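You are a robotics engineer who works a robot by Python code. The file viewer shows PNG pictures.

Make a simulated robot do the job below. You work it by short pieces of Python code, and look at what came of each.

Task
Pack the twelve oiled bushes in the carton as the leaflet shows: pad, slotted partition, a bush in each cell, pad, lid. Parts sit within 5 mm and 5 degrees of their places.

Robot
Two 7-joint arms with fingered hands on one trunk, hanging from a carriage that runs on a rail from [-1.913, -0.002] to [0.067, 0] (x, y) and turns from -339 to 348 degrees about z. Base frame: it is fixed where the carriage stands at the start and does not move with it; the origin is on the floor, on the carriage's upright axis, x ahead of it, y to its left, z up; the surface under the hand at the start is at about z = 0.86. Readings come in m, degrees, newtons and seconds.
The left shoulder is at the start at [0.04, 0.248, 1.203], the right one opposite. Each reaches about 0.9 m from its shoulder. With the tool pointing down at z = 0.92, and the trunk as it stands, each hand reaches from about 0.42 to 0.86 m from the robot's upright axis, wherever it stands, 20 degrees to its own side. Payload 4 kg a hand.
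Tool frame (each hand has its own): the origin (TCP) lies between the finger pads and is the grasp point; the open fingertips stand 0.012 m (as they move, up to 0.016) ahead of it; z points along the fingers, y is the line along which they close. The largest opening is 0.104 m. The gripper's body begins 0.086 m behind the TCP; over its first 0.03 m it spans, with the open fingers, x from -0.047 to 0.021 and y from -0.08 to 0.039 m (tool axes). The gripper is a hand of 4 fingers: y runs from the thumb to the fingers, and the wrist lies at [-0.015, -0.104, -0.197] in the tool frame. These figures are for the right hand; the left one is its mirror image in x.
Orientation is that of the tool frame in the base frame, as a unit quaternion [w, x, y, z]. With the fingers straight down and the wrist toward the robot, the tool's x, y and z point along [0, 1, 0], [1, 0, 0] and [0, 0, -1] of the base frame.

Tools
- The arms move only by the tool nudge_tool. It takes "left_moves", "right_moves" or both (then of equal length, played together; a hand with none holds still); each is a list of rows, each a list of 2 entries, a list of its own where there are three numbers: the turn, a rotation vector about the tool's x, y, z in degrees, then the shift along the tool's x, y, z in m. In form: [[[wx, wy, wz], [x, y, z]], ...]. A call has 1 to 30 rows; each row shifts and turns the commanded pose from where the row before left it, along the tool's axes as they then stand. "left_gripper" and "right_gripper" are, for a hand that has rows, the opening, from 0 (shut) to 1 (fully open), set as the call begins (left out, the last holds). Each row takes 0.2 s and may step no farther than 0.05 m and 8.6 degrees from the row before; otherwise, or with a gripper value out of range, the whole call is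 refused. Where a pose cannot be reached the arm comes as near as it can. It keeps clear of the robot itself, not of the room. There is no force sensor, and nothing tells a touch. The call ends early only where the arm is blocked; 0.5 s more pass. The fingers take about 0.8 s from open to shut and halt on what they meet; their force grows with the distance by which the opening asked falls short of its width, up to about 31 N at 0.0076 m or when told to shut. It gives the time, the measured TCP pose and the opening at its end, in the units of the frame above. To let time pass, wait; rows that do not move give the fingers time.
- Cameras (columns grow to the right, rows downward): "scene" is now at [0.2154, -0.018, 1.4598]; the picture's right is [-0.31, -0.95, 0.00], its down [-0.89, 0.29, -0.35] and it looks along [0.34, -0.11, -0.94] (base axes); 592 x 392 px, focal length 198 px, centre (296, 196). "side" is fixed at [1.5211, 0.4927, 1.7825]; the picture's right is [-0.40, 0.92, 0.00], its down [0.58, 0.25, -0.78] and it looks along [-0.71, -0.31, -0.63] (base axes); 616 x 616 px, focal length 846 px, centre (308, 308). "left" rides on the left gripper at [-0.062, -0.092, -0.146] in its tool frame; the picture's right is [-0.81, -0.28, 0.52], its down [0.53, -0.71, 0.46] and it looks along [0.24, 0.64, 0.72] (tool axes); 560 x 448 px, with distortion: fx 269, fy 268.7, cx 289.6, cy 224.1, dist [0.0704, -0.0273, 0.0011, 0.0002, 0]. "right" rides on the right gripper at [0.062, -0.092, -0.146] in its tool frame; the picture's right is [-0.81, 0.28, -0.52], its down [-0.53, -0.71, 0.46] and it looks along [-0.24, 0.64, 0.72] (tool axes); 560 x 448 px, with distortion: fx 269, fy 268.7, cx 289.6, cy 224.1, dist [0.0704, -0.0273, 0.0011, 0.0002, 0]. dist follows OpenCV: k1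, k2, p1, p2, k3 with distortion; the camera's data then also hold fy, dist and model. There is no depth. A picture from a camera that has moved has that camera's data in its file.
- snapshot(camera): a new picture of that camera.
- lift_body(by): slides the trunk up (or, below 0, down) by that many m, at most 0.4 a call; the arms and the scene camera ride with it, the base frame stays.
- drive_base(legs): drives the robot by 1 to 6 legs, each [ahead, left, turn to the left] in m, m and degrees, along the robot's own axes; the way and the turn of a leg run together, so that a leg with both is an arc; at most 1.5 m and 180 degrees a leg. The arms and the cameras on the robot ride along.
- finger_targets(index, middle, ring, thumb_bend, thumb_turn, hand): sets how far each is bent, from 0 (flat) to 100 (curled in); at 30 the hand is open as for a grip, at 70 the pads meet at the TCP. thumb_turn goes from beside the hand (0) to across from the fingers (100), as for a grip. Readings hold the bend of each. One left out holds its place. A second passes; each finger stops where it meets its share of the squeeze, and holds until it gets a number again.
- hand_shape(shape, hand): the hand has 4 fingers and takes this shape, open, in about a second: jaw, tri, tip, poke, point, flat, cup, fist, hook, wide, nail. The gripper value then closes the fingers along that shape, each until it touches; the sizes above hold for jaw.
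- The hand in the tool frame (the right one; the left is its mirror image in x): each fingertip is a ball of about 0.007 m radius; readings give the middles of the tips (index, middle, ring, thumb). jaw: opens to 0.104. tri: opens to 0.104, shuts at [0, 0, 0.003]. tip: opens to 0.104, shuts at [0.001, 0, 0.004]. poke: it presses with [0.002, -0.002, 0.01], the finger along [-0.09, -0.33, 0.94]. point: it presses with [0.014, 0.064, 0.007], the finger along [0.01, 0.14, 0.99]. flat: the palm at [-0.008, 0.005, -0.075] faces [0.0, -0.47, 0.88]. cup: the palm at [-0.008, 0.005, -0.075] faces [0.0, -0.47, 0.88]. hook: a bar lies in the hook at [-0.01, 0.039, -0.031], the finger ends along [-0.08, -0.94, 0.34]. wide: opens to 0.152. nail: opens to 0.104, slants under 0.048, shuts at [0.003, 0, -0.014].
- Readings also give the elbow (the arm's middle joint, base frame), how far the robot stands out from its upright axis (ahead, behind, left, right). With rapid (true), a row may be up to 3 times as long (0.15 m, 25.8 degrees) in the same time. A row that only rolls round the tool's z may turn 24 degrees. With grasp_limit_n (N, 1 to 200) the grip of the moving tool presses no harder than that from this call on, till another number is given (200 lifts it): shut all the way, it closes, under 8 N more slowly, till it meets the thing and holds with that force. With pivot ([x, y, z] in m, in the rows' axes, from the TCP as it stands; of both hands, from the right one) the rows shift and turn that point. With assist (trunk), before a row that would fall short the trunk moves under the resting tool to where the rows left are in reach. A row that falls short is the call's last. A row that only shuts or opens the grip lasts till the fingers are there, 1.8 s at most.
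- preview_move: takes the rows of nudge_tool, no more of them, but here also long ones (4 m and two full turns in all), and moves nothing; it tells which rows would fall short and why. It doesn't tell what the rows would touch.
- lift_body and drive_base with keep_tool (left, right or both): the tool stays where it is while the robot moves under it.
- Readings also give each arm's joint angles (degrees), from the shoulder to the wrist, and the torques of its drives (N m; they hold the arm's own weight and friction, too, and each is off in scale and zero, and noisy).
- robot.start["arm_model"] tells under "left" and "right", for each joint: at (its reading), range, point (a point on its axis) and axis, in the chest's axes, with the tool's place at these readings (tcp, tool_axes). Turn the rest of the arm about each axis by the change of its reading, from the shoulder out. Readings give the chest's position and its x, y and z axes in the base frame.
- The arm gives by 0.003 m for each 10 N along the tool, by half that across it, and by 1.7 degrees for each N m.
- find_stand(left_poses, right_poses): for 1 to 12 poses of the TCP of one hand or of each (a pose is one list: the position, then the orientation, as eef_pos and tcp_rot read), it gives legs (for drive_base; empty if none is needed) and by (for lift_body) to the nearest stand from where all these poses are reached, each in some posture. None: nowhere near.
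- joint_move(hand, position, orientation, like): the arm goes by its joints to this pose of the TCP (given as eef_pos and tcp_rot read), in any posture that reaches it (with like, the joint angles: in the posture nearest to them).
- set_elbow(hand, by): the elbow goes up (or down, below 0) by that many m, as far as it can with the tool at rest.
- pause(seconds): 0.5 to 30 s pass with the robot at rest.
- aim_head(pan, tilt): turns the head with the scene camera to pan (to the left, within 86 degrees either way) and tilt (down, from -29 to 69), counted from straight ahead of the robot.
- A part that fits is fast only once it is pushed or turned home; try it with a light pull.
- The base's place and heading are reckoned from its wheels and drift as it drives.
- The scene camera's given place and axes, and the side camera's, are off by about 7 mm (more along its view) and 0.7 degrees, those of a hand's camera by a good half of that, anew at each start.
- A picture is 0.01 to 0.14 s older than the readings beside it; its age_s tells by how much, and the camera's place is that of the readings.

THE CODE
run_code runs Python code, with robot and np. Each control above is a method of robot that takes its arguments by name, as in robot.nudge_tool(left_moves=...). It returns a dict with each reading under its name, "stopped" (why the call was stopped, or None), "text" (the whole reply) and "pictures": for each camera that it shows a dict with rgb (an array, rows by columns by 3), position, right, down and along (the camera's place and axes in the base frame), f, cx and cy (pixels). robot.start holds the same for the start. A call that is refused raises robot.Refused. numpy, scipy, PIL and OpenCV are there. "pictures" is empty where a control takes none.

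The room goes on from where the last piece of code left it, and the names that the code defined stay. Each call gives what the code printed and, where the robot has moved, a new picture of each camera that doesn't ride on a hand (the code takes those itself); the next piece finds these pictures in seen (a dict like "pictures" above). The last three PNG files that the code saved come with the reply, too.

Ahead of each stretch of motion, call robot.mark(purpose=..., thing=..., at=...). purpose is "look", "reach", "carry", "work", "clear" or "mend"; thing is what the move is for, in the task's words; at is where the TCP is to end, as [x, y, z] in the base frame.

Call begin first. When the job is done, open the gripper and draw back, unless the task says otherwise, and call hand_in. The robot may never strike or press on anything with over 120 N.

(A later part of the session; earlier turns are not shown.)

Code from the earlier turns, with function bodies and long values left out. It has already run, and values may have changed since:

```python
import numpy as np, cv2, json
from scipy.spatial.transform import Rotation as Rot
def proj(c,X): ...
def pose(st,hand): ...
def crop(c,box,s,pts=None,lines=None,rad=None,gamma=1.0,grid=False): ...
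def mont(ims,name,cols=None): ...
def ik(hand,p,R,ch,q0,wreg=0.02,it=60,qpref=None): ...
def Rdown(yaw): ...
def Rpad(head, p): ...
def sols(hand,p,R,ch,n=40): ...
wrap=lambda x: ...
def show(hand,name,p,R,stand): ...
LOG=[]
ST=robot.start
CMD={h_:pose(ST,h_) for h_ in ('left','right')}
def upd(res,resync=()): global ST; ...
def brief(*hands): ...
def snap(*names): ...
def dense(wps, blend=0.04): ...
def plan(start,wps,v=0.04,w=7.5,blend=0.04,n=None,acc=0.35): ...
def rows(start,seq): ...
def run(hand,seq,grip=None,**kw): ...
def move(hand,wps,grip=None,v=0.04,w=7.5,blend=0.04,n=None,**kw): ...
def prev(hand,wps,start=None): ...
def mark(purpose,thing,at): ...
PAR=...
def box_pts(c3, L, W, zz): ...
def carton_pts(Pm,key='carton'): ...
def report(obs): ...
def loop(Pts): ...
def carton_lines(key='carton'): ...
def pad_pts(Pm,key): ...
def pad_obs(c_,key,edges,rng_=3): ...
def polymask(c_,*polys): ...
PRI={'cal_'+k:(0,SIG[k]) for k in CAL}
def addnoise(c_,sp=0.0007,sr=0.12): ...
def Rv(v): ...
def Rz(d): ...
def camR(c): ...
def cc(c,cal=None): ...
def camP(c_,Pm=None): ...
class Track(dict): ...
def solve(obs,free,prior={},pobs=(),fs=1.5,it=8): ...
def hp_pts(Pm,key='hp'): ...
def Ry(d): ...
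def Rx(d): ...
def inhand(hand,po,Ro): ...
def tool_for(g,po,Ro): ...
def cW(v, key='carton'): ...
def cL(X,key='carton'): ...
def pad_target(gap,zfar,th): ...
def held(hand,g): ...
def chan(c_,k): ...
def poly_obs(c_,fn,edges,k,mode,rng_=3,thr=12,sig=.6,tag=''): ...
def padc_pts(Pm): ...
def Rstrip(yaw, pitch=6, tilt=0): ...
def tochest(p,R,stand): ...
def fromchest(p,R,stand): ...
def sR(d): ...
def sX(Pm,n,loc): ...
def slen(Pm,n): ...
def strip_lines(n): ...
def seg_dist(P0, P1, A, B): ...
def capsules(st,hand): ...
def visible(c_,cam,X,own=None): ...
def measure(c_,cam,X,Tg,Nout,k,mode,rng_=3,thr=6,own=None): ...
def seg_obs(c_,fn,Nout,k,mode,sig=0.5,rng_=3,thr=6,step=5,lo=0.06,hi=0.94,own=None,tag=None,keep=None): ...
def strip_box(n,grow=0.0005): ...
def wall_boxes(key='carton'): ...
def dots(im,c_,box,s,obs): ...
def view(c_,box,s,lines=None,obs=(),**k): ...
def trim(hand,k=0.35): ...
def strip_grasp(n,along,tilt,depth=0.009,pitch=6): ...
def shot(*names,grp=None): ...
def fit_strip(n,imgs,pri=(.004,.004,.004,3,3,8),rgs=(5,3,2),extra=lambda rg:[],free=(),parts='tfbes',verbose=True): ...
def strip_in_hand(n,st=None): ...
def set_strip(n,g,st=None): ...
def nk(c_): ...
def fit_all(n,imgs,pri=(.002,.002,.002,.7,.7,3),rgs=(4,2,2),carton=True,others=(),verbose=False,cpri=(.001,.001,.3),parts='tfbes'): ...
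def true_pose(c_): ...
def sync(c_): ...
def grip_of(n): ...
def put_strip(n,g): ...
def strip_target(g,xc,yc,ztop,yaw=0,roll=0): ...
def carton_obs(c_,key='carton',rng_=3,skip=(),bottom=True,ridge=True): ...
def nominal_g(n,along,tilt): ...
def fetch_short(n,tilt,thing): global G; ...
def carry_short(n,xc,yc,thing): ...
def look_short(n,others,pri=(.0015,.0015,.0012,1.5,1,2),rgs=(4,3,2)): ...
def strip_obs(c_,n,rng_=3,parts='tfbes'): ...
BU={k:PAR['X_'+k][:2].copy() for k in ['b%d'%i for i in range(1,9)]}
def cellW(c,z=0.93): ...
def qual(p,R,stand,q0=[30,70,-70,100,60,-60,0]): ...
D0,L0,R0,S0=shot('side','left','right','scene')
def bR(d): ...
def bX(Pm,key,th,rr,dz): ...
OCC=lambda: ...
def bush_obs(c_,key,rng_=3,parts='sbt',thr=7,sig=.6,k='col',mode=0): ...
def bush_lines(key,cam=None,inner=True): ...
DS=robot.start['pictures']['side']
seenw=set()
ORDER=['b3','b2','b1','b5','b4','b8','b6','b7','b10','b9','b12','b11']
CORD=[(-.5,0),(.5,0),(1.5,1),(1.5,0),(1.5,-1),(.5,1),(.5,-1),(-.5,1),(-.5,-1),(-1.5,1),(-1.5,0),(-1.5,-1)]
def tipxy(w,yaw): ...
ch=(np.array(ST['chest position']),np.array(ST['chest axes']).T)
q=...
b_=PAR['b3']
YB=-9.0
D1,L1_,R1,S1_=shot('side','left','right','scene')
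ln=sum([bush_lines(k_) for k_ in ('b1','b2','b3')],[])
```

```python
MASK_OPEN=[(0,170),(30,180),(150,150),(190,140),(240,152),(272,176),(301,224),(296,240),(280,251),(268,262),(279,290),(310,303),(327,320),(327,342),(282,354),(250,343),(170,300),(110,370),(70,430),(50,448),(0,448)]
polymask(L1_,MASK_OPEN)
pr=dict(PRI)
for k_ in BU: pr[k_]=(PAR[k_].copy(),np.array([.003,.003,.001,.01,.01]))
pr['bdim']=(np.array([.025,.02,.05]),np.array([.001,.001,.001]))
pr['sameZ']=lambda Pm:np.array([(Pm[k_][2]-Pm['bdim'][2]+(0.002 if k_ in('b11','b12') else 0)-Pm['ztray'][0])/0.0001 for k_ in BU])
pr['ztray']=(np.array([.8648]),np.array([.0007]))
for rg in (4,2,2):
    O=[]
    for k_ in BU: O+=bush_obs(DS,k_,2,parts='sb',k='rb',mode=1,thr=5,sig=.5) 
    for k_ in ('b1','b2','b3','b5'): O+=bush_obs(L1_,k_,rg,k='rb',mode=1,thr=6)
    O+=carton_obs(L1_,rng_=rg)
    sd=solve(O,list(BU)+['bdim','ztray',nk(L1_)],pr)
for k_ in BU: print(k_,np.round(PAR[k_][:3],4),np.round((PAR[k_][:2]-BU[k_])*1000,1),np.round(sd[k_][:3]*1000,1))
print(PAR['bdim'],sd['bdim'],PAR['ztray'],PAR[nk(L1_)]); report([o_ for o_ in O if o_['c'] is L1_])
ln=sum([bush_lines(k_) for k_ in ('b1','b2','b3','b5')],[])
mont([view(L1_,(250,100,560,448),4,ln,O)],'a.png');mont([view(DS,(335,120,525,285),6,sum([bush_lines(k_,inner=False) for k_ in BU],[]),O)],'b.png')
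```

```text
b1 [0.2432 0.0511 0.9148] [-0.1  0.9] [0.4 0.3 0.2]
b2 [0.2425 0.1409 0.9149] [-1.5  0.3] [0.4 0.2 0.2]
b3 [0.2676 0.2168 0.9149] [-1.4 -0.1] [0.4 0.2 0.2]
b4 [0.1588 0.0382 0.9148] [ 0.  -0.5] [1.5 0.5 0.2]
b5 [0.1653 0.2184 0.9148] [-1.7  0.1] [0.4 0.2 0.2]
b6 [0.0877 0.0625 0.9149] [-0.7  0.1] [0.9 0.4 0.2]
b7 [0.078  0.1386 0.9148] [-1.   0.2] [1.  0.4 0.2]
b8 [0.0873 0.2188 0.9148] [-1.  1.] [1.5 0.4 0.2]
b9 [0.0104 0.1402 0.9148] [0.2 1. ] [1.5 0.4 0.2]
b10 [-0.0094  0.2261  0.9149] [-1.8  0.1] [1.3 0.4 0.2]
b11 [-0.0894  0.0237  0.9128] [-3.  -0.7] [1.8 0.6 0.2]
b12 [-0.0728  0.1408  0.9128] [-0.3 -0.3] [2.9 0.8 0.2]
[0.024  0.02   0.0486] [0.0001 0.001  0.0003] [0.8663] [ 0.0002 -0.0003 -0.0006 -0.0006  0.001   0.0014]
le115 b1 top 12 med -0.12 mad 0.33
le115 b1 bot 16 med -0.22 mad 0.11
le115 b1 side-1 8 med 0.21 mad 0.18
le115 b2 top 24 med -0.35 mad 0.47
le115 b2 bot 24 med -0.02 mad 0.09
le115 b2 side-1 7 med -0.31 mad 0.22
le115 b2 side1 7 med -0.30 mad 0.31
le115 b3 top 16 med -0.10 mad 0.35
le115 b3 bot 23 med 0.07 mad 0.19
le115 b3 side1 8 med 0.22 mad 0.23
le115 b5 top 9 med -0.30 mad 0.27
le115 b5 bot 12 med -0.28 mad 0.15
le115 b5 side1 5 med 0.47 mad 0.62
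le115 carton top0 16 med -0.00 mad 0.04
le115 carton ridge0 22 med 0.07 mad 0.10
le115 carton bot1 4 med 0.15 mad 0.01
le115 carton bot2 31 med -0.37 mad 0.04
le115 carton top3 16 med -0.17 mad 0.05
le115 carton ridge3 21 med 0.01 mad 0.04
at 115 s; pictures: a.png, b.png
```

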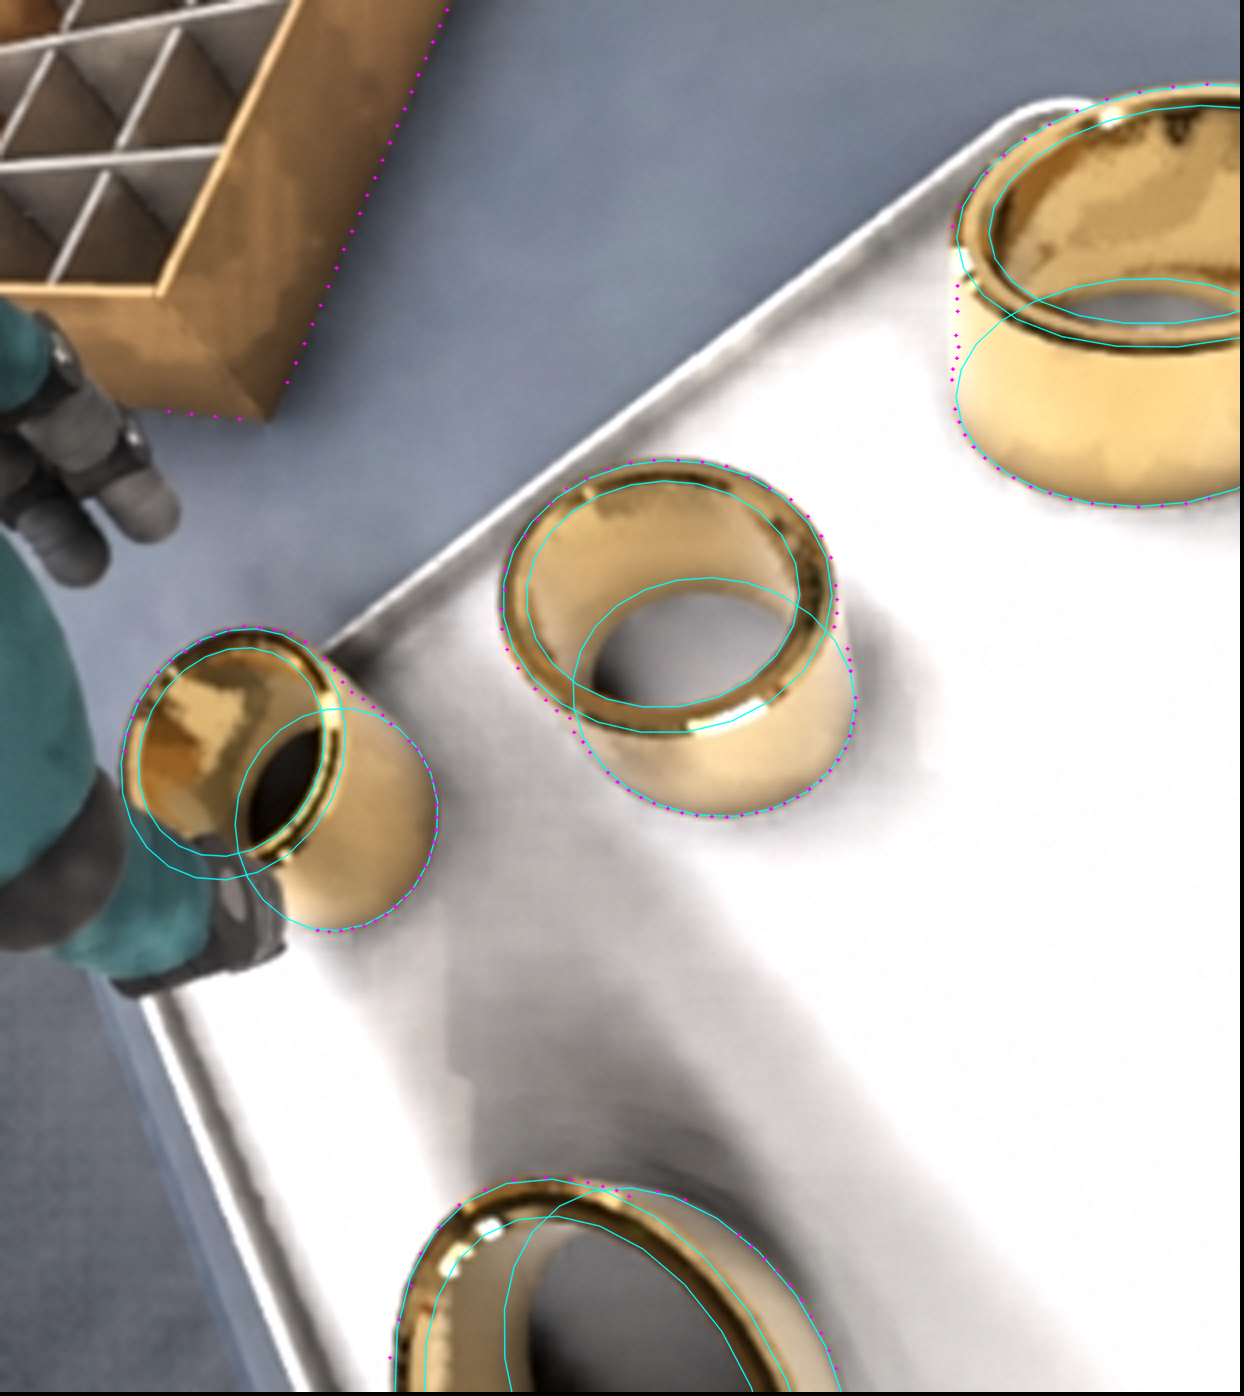

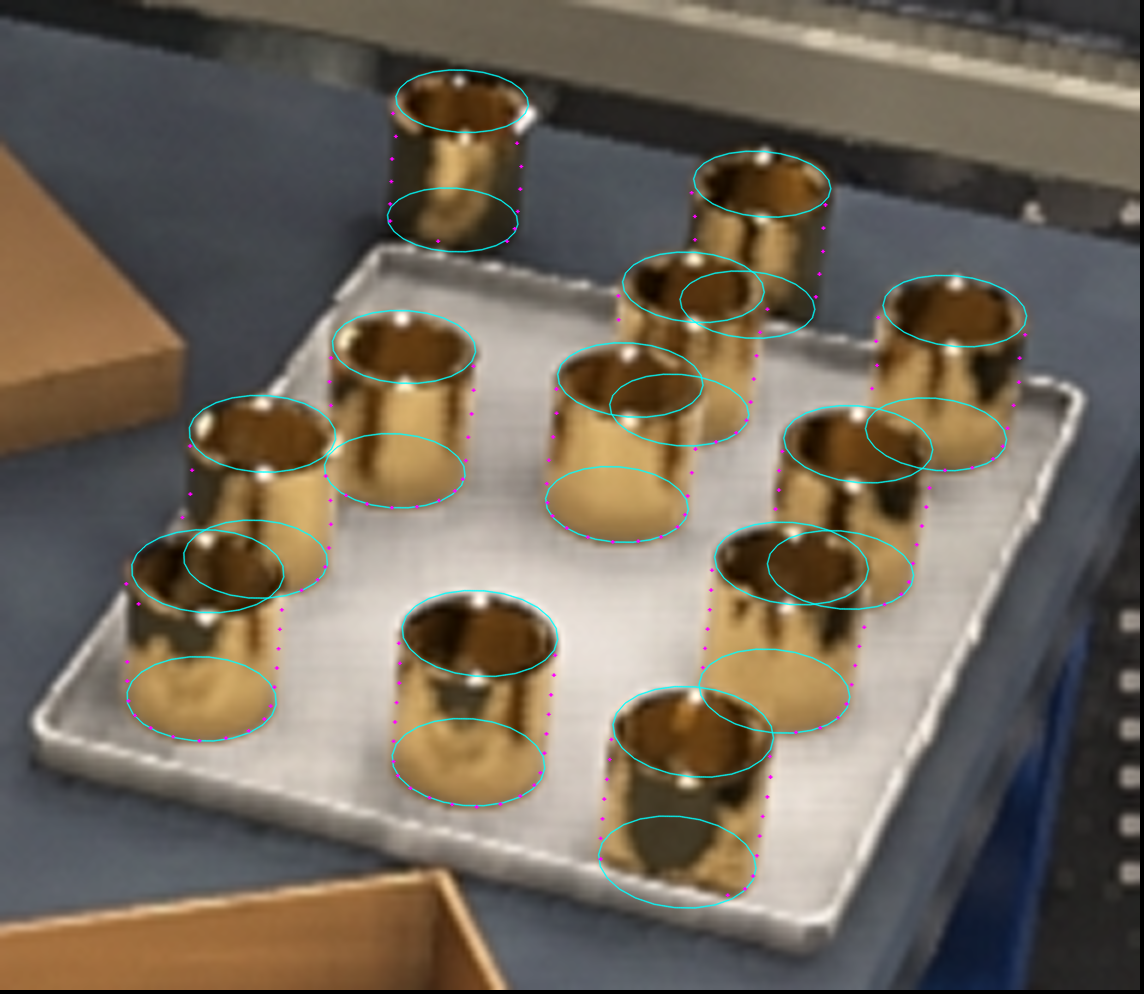

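```python
sync(L1_); print(CMD['left'][0])
b_=PAR['b3']
move('left',[(np.r_[b_[:2],0.913],Rdown(YB))],v=0.012)
brief('left')
run('left',[CMD['left']],grip=0.0)
brief('left')
D2,L2_=shot('side','left'); polymask(L2_,MASK_OPEN)
mont([view(L2_,(230,200,410,380),6,bush_lines('b3'))],'a.png'); mont([view(D2,(400,190,500,290),9,bush_lines('b3'))],'b.png')
```

```text
[0.2707 0.2164 0.9401]
t 116.4 base [-0.1505, -0.0022, -29.0] chest [-0.1481, -0.0014, 1.5243] out [0.592, 0.094, 0.619, 0.318]
left [0.2681 0.2185 0.9139] err mm [0.5 1.7 0.9] deg [0.17 0.15 0.24] w 0.0634 q [15.9, 73.1, -90.4, 108.8, -24.8, -51.4, 126.9] el [0.1836, 0.4434, 1.4046]
   tips [[-0.0076, 0.0387, 0.0047], [0.0086, 0.0388, 0.004], [0.0246, -0.0068, -0.0549], [0.0, -0.0394, 0.0033]] [46.0, 46.0, 95.0, 46.0, 100.0]
t 118.1 base [-0.1505, -0.0022, -29.0] chest [-0.1481, -0.0014, 1.5243] out [0.592, 0.094, 0.619, 0.318]
left [0.2678 0.2187 0.9138] err mm [0.2 1.9 0.8] deg [0.17 0.15 0.24] w 0.0376 q [15.9, 73.1, -90.5, 108.8, -24.7, -51.4, 126.9] el [0.1836, 0.4434, 1.4046]
   tips [[-0.0094, 0.0283, 0.0039], [0.0085, 0.0284, 0.0022], [0.0249, -0.0069, -0.0606], [-0.001, -0.0288, 0.0032]] [54.0, 54.0, 99.0, 55.0, 100.0]
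at 118 s; pictures: scene, side, a.png, b.png
```

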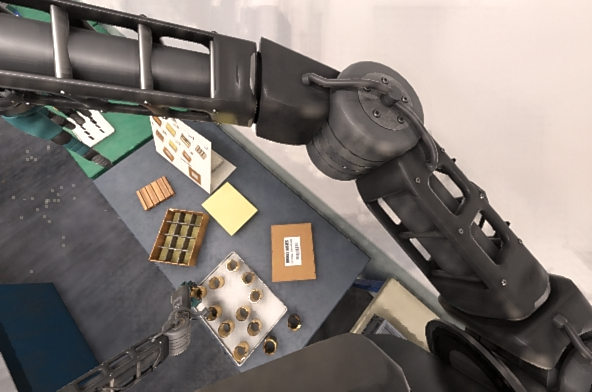

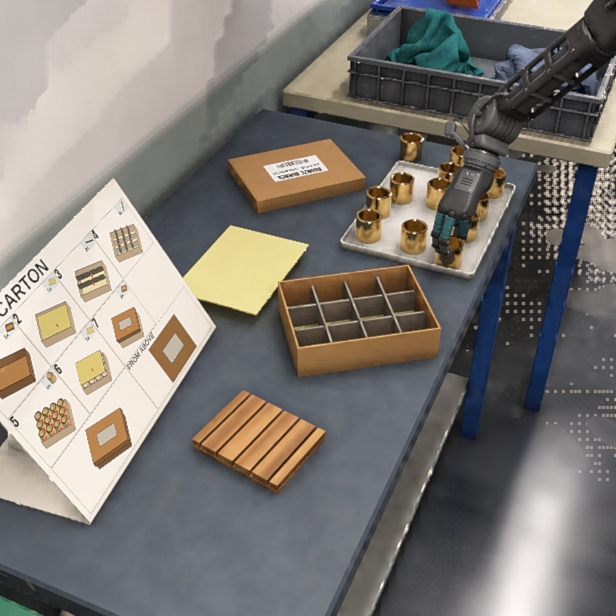

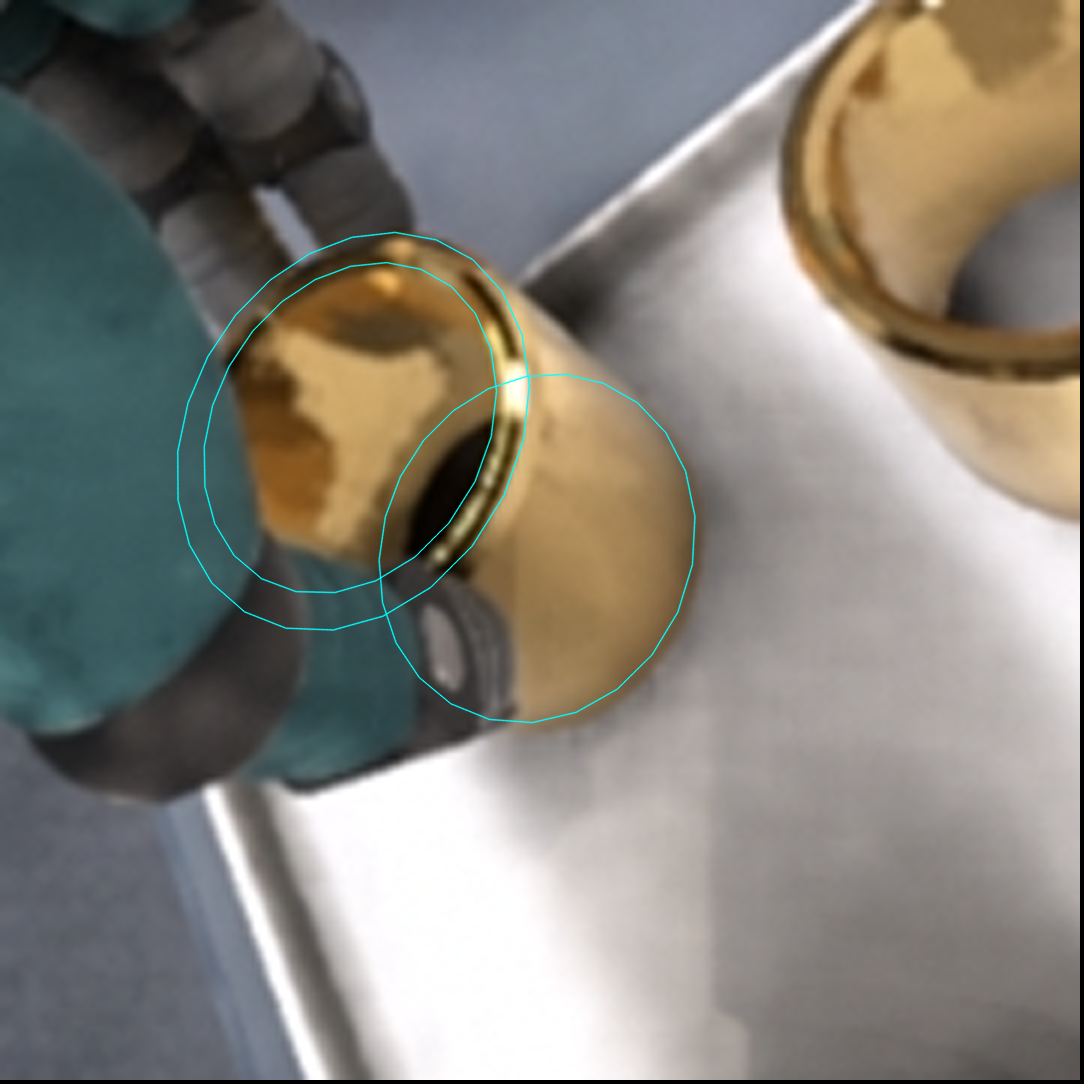

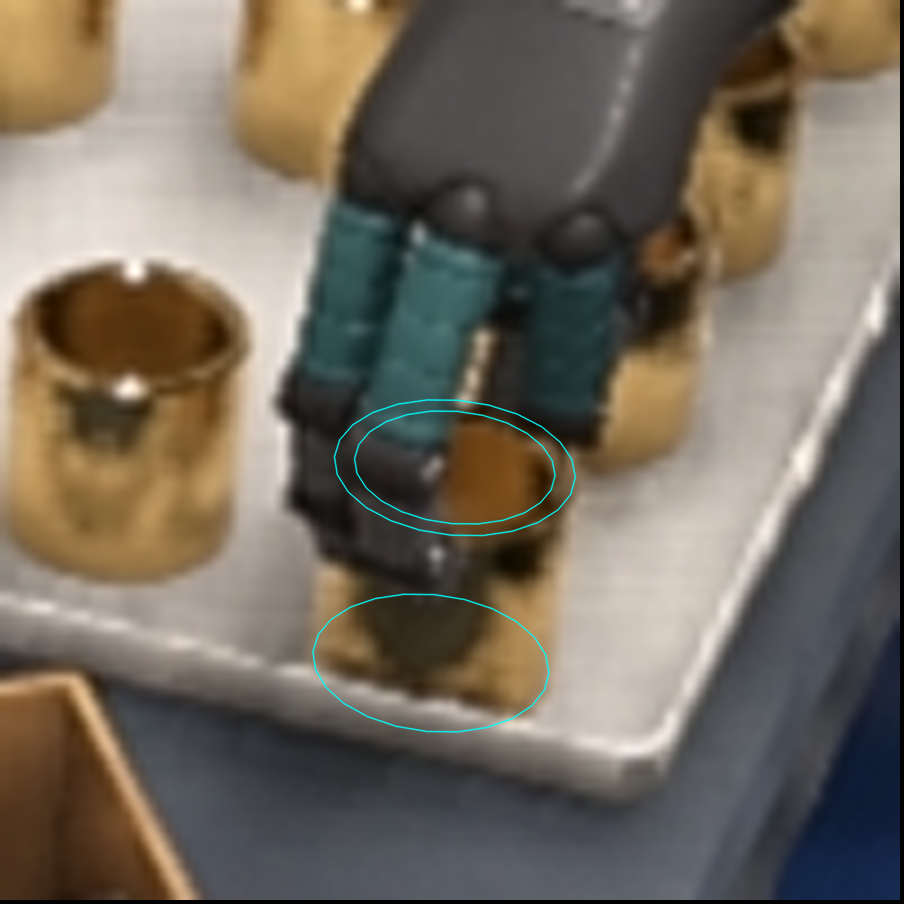

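```python
MASK_HOLD=[(0,170),(30,180),(150,150),(190,140),(240,152),(275,180),(296,212),(302,236),(284,240),(272,262),(279,286),(303,290),(319,304),(320,324),(282,337),(250,338),(170,300),(110,370),(70,430),(50,448),(0,448)]
def fit_held(key,L_,G_,others=(),extra=(),rgs=(4,2,2),carton=True,pri=(.002,.002,.0012,2,2)):
    p,R=pose(L_['st'],'left'); PAR[key]=np.r_[p+R@G_[0],np.degrees(Rot.from_matrix(R@G_[1]).as_rotvec()[:2])]
    pr=dict(PRI); pr[key]=(PAR[key].copy(),np.array(pri)); free=[key,nk(L_)]
    for rg in rgs:
        O=bush_obs(L_,key,rg,k='rb',mode=1,thr=5)
        for m in others: O+=bush_obs(L_,m,rg,k='rb',mode=1,thr=6)
        for c_ in extra: O+=bush_obs(c_,key,2,parts='sb',k='rb',mode=1,thr=5,sig=.5)
        if carton: O+=carton_obs(L_,rng_=rg)
        sd=solve(O,free,pr)
    p,R=true_pose(L_); d=PAR[key]; g=(R.T@(d[:3]-p),R.T@bR(d))
    print(key,'top',np.round(d[:3],4),'tilt',np.round(d[3:],2),'sd',np.round(sd[key]*[1e3,1e3,1e3,1,1],2),'in hand mm',np.round(g[0]*1000,1),'axis',np.round(np.degrees(g[1][:2,2]),2),'cam',np.round(PAR[nk(L_)]*1000,1))
    return g,O
polymask(L2_,MASK_HOLD)
p,R=pose(ST,'left'); G=(R.T@(PAR['b3'][:3]-p),R.T)
G,O=fit_held('b3',L2_,G,others=['b1','b2'],extra=[D2])
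mark('carry','oiled bush',cellW(CORD[0],0.925))
move('left',[(CMD['left'][0]+[0,0,0.02],Rdown(YB))],v=0.01)
brief('left')
D3,L3_=shot('side','left'); polymask(L3_,MASK_HOLD)
G,O=fit_held('b3',L3_,G,others=['b1','b2'],extra=[D3])
mont([view(L3_,(230,200,410,380),6,bush_lines('b3'),O)],'a.png'); mont([view(D3,(400,190,500,290),9,bush_lines('b3'),O)],'b.png')
```

```text
b3 top [0.2666 0.2163 0.9153] tilt [0.54 0.14] sd [0.76 0.37 0.6  0.61 1.05] in hand mm [-2.6 -1.3 -1.8] axis [-0.3   0.04] cam [ 0.4 -0.2 -0.3  1.2  0.   0. ]
t 119.2 base [-0.1505, -0.0022, -29.0] chest [-0.1483, -0.0015, 1.5243] out [0.591, 0.094, 0.624, 0.318]
left [0.2657 0.2167 0.9347] err mm [-1.9 -0.1  1.7] deg [0.09 0.07 0.24] w 0.0372 q [16.2, 76.0, -89.9, 112.9, -23.5, -52.2, 125.4] el [0.1825, 0.4503, 1.4184]
   tips [[-0.0094, 0.0283, 0.0039], [0.0091, 0.0275, 0.004], [0.0248, -0.0049, -0.0663], [-0.001, -0.0288, 0.0032]] [54.0, 54.0, 100.0, 55.0, 100.0]
b3 top [0.2674 0.2154 0.9343] tilt [0.59 0.42] sd [0.76 0.39 0.5  0.63 1.15] in hand mm [-1.9  2.3  1.2] axis [-0.4   0.49] cam [-0.5  0.7  0.7  0.7 -1.3  0.7]
at 119 s; pictures: scene, side, a.png, b.png
```

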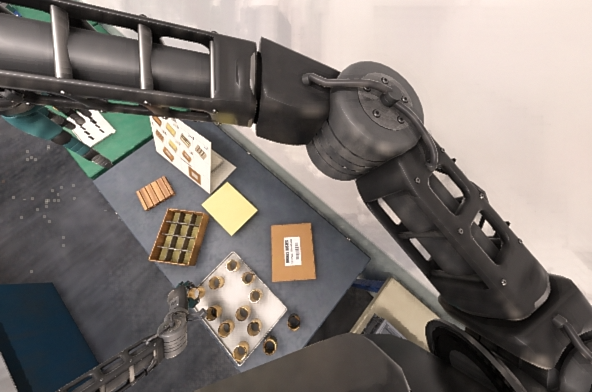

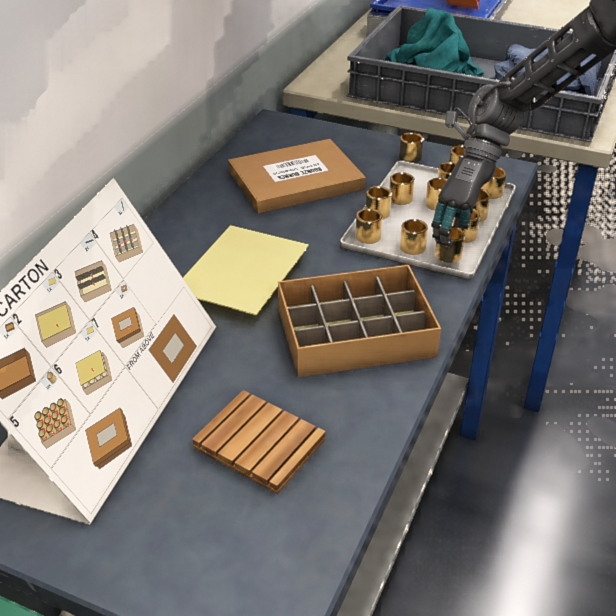

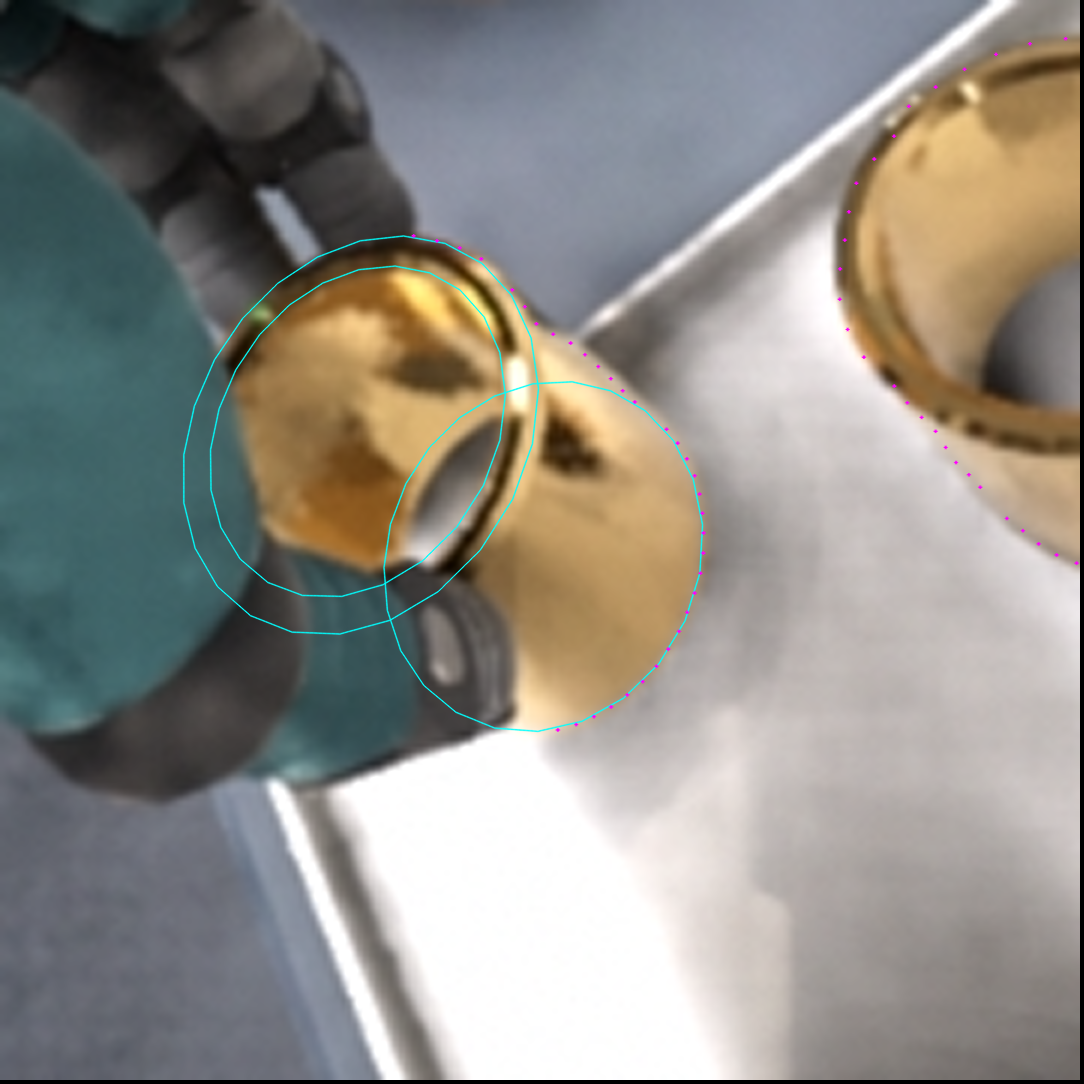

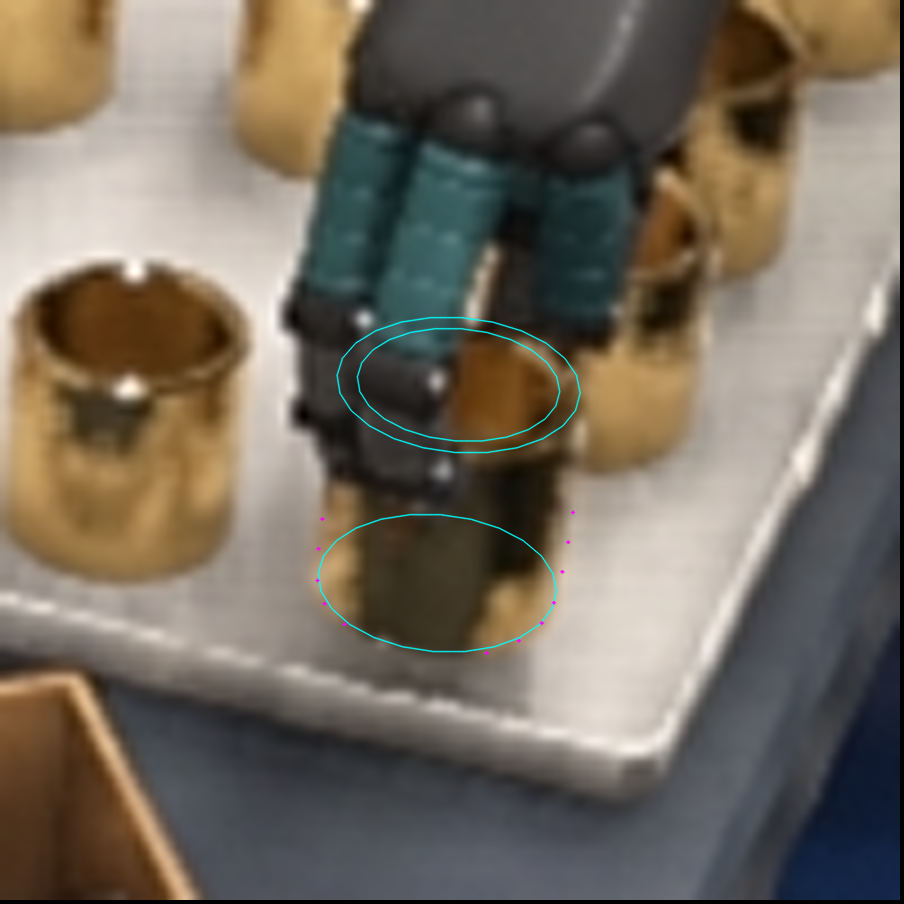

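```python
def cell_xy(c_):
    # middle of the cell from the fitted strips and walls (carton frame)
    xs={-2:-0.1125,-1:-0.0568,0:0.0001,1:0.0571,2:0.1125}; y0=c_[1]*.057; x0=c_[0]*.057
    def sx(n,y): d=PAR['s'+n]; l=cL(d[:3]); return l[0]-(y-l[1])*np.tan(np.radians(wrap(d[3]-PAR['carton'][2])-90))
    def sy(n,x): d=PAR['s'+n]; l=cL(d[:3]); return l[1]+(x-l[0])*np.tan(np.radians(wrap(d[3]-PAR['carton'][2])))
    X=[-0.1125-.0015,sx('S3',y0),sx('S1',y0),sx('S2',y0),0.1125+.0015]; Y=[-0.084-.0015,sy('L2',x0),sy('L1',x0),0.084+.0015]
    i=int(c_[0]+1.5); j=int(c_[1]+1); return np.array([(X[i]+X[i+1])/2,(Y[j]+Y[j+1])/2])
def cellP(c_,z_): return cW(np.r_[cell_xy(c_),z_])
for c_ in CORD: print(c_,np.round(cell_xy(c_)*1000,1))
def fit_held(key,L_,G_,others=(),extra=(),rgs=(3,2,2),strips=(),pri=(.002,.0007,.001,1.2,1.2),verbose=False):
    p,R=pose(L_['st'],'left'); PAR[key]=np.r_[p+R@G_[0],np.degrees(Rot.from_matrix(R@G_[1]).as_rotvec()[:2])]
    c0=cc(L_); pr=dict(PRI); g0=np.array([G_[0][0],-0.0005,G_[0][2]]); t0=PAR[key][3:].copy()
    def hp_(Pm):
        c1=camP(L_,Pm); Q=camR(c1).T@camR(c0); p1=c1['position']+Q@(p-c0['position']); R1=Q@R
        return np.r_[(R1.T@(Pm[key][:3]-p1)-g0)/np.array(pri[:3]),(Pm[key][3:]-t0)/np.array(pri[3:])]
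    pr['hp_']=hp_; free=[key,nk(L_)]
    for rg in rgs:
        O=bush_obs(L_,key,rg,thr=6)
        for m in others: O+=bush_obs(L_,m,rg,thr=6)
        for c_ in extra: O+=bush_obs(c_,key,2,parts='sb',thr=6,sig=.6)
        O+=carton_obs(L_,rng_=rg)
        for m in strips: O+=strip_obs(L_,m,min(rg,2),'tf')
        sd=solve(O,free,pr)
    p,R=true_pose(L_); d=PAR[key]; g=(R.T@(d[:3]-p),R.T@bR(d))
    print(key,'top',np.round(d[:3],4),'tilt',np.round(d[3:],2),'sd',np.round(sd[key]*[1e3,1e3,1e3,1,1],2),'in hand mm',np.round(g[0]*1000,1),'axis',np.round(np.degrees(g[1][:2,2]),2),'cam',np.round(PAR[nk(L_)]*1000,1))
    if verbose: report(O)
    return g,O
G=(np.array([-.002,-.0005,-.0015]),Rdown(YB).T)
G,O=fit_held('b3',L2_,G,others=['b1','b2'])
G,O=fit_held('b3',L3_,G,others=['b1','b2'])
sync(L3_)
def over(G_,c_,ztop):
    R=Rdown(YB); mid=G_[0]+G_[1]@np.array([0,0,-0.03]); p=cellP(c_,0)-R@mid; p[2]=ztop-(R@G_[0])[2]; return p,R
hv=over(G,CORD[0],0.975); p0=CMD['left'][0]
move('left',[(np.r_[p0[:2],1.0],Rdown(YB)),(np.r_[hv[0][:2],1.0],Rdown(YB)),hv],v=[0.025,0.04,0.015],blend=0.025)
brief('left')
D4,L4_,R4=shot('side','left','right'); polymask(L4_,MASK_HOLD)
G,O=fit_held('b3',L4_,G,extra=[D4],strips=['L1','L2','S1','S2','S3'],verbose=True)
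def cell_err(key,c_):
    d=PAR[key]; bot=d[:3]+bR(d)@[0,0,-PAR['bdim'][2]]
    print('top off mm',np.round((cL(d[:3])[:2]-cell_xy(c_))*1000,1),'bottom off',np.round((cL(bot)[:2]-cell_xy(c_))*1000,1),'z',round(d[2],4))
cell_err('b3',CORD[0])
mont([view(L4_,(200,110,480,400),4,bush_lines('b3'),O)],'a.png'); mont([view(D4,(270,220,450,380),6,bush_lines('b3'),O)],'b.png')
```

```text
(-0.5, 0) [-28.3  -1. ]
(0.5, 0) [28.7 -0.3]
(1.5, 1) [85.7 57.3]
(1.5, 0) [85.6  0.4]
(1.5, -1) [ 85.5 -56.9]
(0.5, 1) [28.9 57. ]
(0.5, -1) [ 28.5 -57.2]
(-0.5, 1) [-27.8  56.6]
(-0.5, -1) [-28.8 -57.6]
(-1.5, 1) [-84.9  56.2]
(-1.5, 0) [-85.4  -1.6]
(-1.5, -1) [-85.8 -57.9]
b3 top [0.267  0.2156 0.9136] tilt [ 0.74 -0.02] sd [0.59 0.31 0.75 0.53 0.71] in hand mm [-3.  -0.9 -0.5] axis [-0.55 -0.02] cam [ 0.4 -0.3 -0.9  0.3 -1.1  0.6]
b3 top [0.2654 0.2153 0.9361] tilt [-0.49 -1.53] sd [0.59 0.37 0.8  0.62 0.71] in hand mm [-2.2  0.  -1. ] axis [ 0.34 -1.57] cam [-0.2  0.6  0.2 -0.1 -1.9  1.5]
t 122.2 base [-0.1505, -0.0022, -29.0] chest [-0.1483, -0.0015, 1.5238] out [0.591, 0.094, 0.6, 0.318]
left [0.4939 0.1528 0.9725] err mm [-0.8 -2.4 -1.5] deg [ 0.34  0.14 -0.24] w 0.0366 q [37.4, 66.4, -81.0, 89.3, 16.1, -36.5, 87.2] el [0.2317, 0.3969, 1.402]
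   tips [[-0.0094, 0.0283, 0.0039], [0.0104, 0.028, 0.0034], [0.0248, -0.0049, -0.0663], [-0.0007, -0.0281, 0.0034]] [54.0, 54.0, 100.0, 55.0, 100.0]
b3 top [0.4944 0.154  0.9719] tilt [-1.15 -2.12] sd [0.48 0.34 0.45 0.59 0.76] in hand mm [ 0.  -0.7  1.5] axis [ 1.12 -2.38] cam [ 1.   1.   0.7  0.  -1.4  0.1]
le122 b3 top 4 med 0.67 mad 0.32
le122 b3 bot 16 med -0.05 mad 0.65
le122 b3 side1 8 med -0.89 mad 0.15
si122 b3 bot 11 med -0.34 mad 0.12
si122 b3 side-1 2 med 0.44 mad 1.41
si122 b3 side1 6 med -0.57 mad 0.19
le122 carton top0 11 med -0.06 mad 0.04
le122 carton ridge0 11 med -0.05 mad 0.03
le122 carton top1 30 med 0.18 mad 0.08
le122 carton inner1 32 med 0.19 mad 0.03
le122 carton bot2 38 med 0.29 mad 0.07
le122 carton ntop2 37 med 0.33 mad 0.06
le122 carton ninner2 38 med 0.53 mad 0.13
le122 carton top3 36 med 0.16 mad 0.15
le122 carton ridge3 35 med 0.08 mad 0.08
le122 L1 ridge 20 med 0.02 mad 0.08
le122 L2 topnear 25 med -0.09 mad 0.08
le122 L2 topfar 27 med -0.09 mad 0.07
le122 S1 topfar 9 med -0.19 mad 0.14
le122 S2 ridge 24 med 0.06 mad 0.12
le122 S3 topfar 13 med -0.01 mad 0.16
top off mm [-1.4  0.1] bottom off [0.4 0.9] z 0.9719
at 122 s; pictures: scene, side, a.png, b.png
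```

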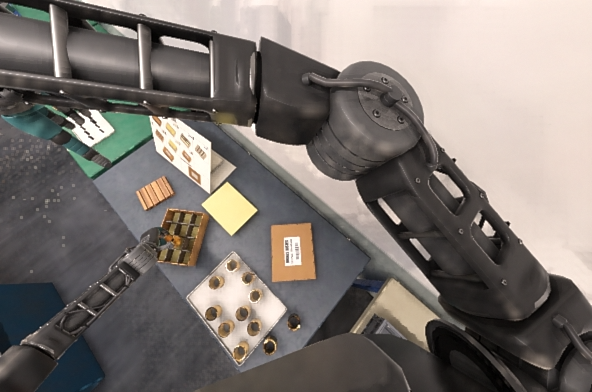

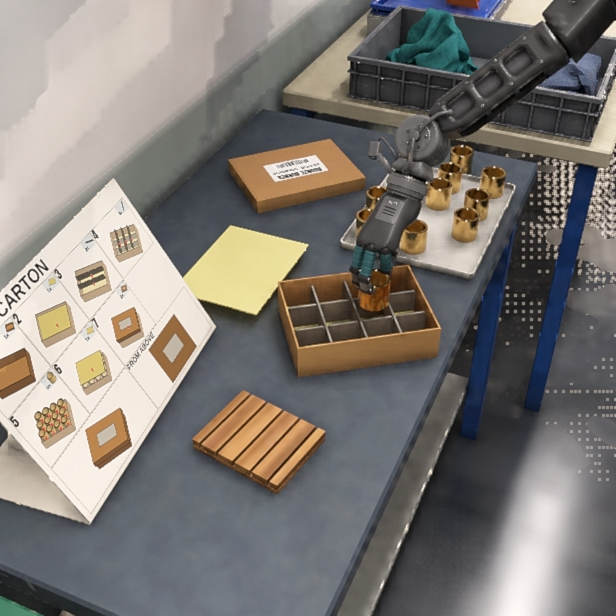

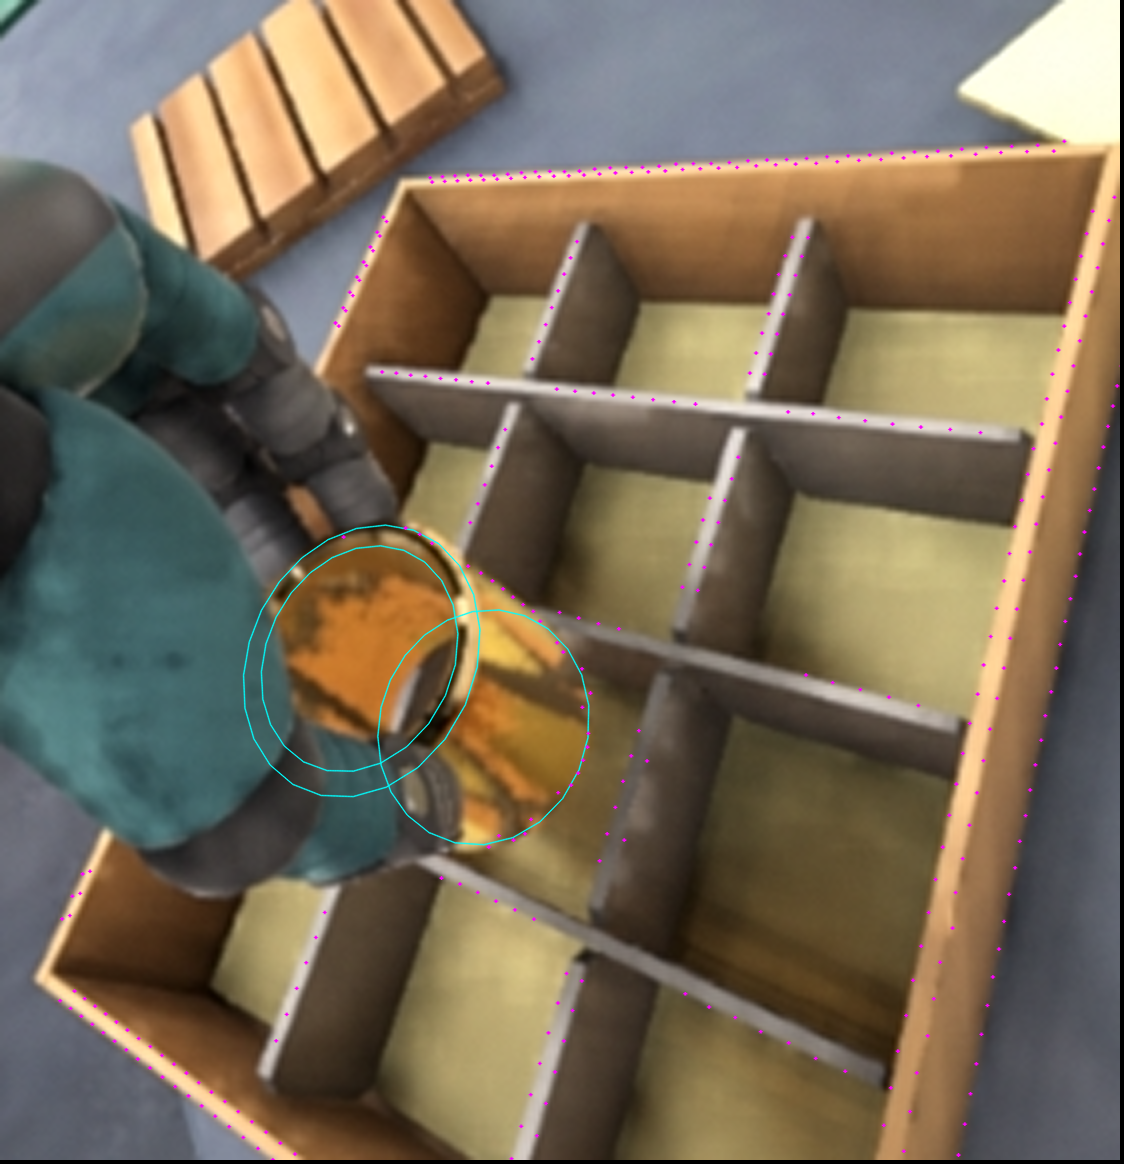

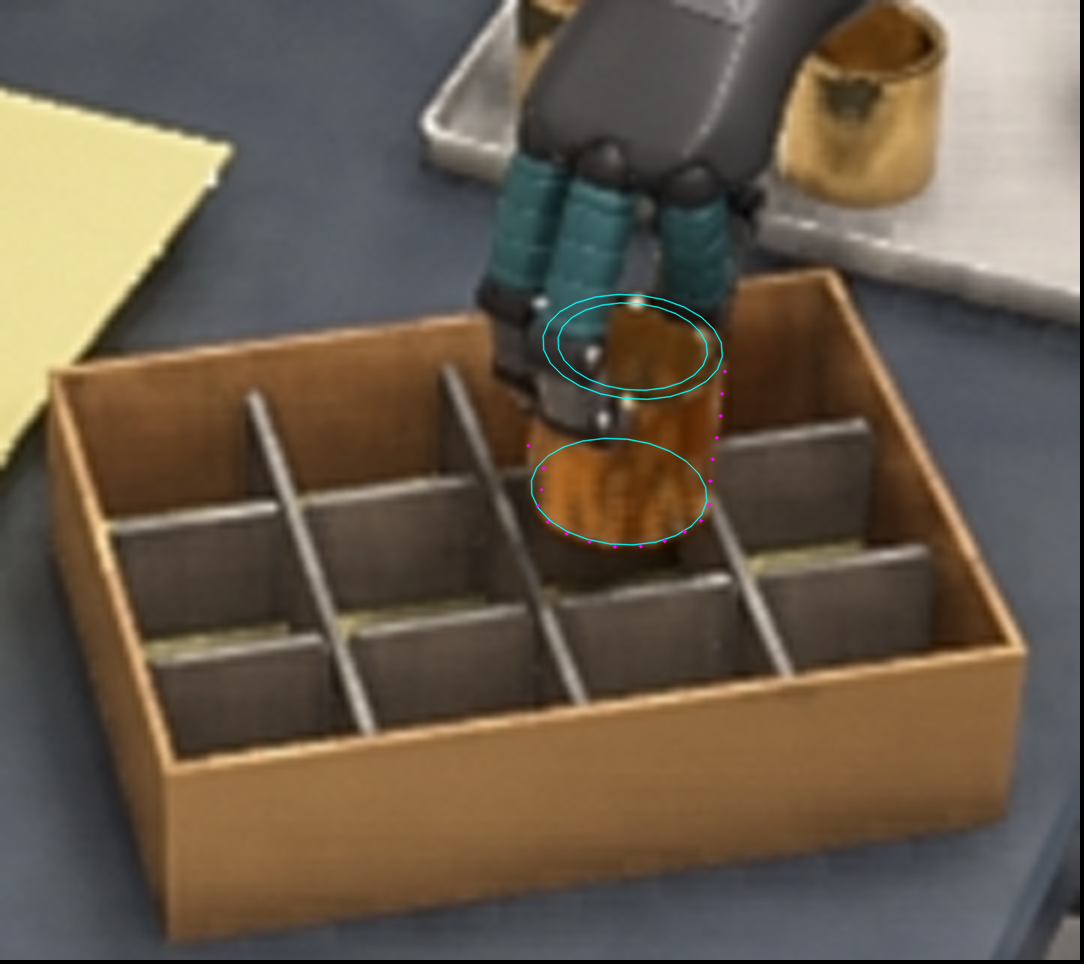

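```python
def held_view(L_,g,box=(250,225,360,335),s=8):
    p,R=pose(L_['st'],'left'); PAR['tmp']=np.r_[p+R@g[0],np.degrees(Rot.from_matrix(R@g[1]).as_rotvec()[:2])]
    th=np.linspace(0,2*np.pi,37)[:-1]; cam=cc(L_); im=crop(cam,box,s)
    for dz in (0.,1.):
        for uv in proj(cam,bX(PAR,'tmp',th,0,dz)): cv2.circle(im,(int(((uv[0]-box[0]+.5)*s-.5)*16),int(((uv[1]-box[1]+.5)*s-.5)*16)),28,(0,255,255),-1,cv2.LINE_AA,4)
    return im
g0=(np.array([-.0022,-.0005,-.0012]),Rdown(YB).T)
mont([held_view(L_,g0,s=6) for L_ in (L2_,L3_,L4_)],'a.png')
```

```text
at 122 s; pictures: a.png
```

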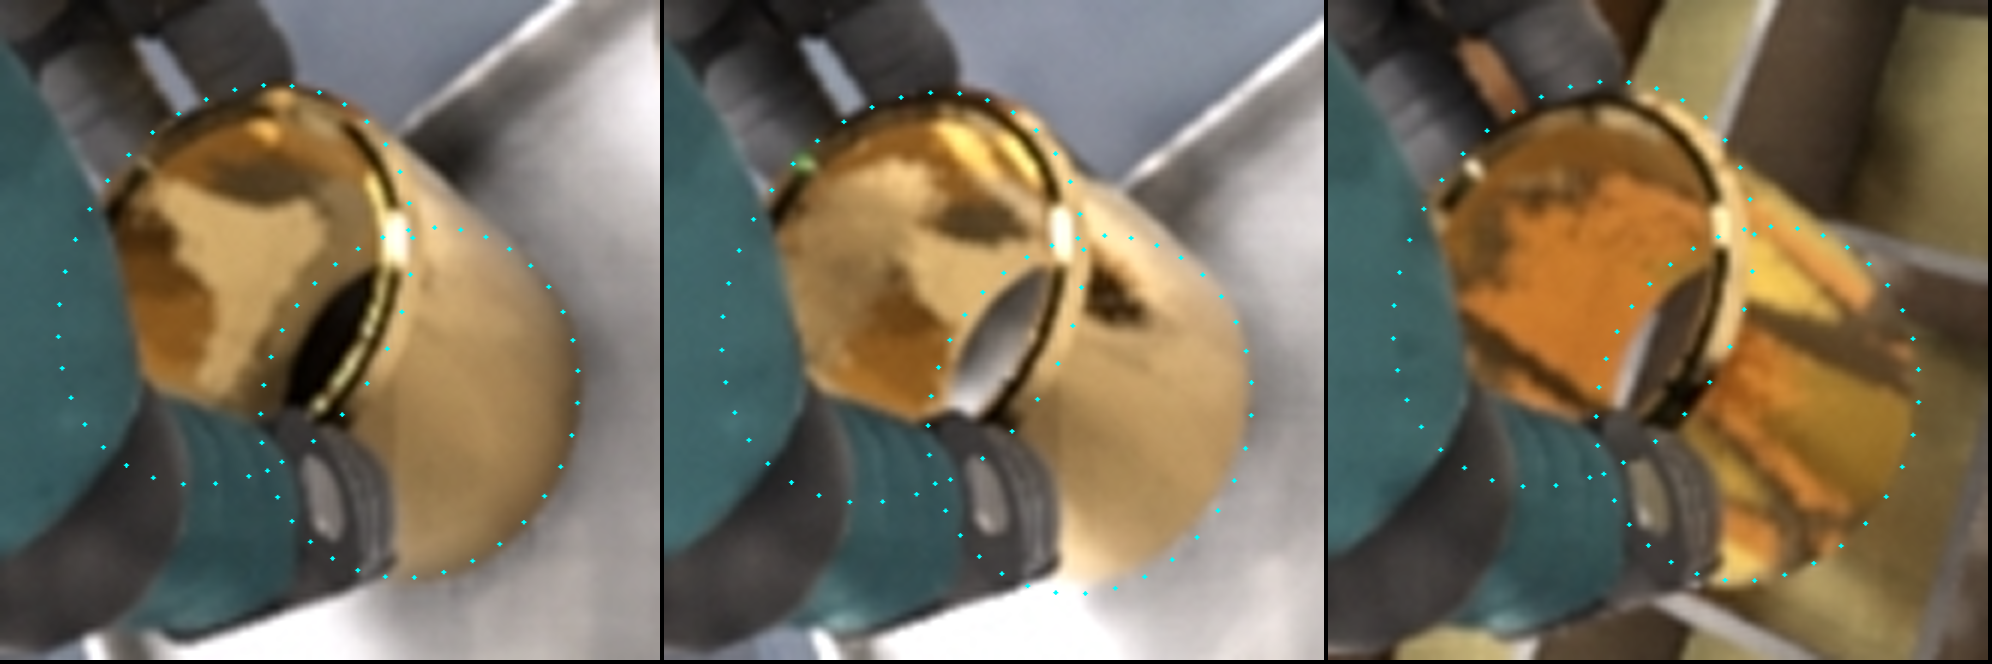

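```python
r_=robot.snapshot(camera='left'); print([k for k in r_ if k!='pictures'])
c_=r_['pictures']['left']
print(r_.get('left_eef_pos'),ST['left_eef_pos'],r_.get('left_tcp_rot'),ST['left_tcp_rot'])
for L_ in (L0,L1_,L2_,L3_,L4_):
    p,R=pose(L_['st'],'left'); print(np.round(R.T@(np.array(L_['position'])-p)*1000,2),np.round(R.T@np.array(L_['along']),4),np.round(R.T@np.array(L_['right']),4))
print(c_['position'],L4_['position'])
```

```text
['stopped', 'text', 'taken']
None [0.4939, 0.1528, 0.9725] None [-0.003, 0.762, 0.648, 0.001]
[ -61.21  -91.   -147.14] [0.2453 0.6463 0.7224] [-0.8102 -0.2724  0.5188]
[ -63.18  -92.36 -147.59] [0.2429 0.6462 0.7235] [-0.809  -0.2767  0.5187]
[ -64.69  -93.12 -147.19] [0.2432 0.6459 0.7237] [-0.8109 -0.2742  0.5171]
[ -64.12  -89.87 -144.85] [0.2444 0.6451 0.7239] [-0.8094 -0.2755  0.5188]
[ -62.36  -91.52 -145.74] [0.2406 0.6458 0.7244] [-0.8113 -0.2757  0.5153]
[0.3939 0.1051 1.1182] [0.3939 0.1051 1.1182]
at 122 s; pictures: none, as the robot has not moved
```

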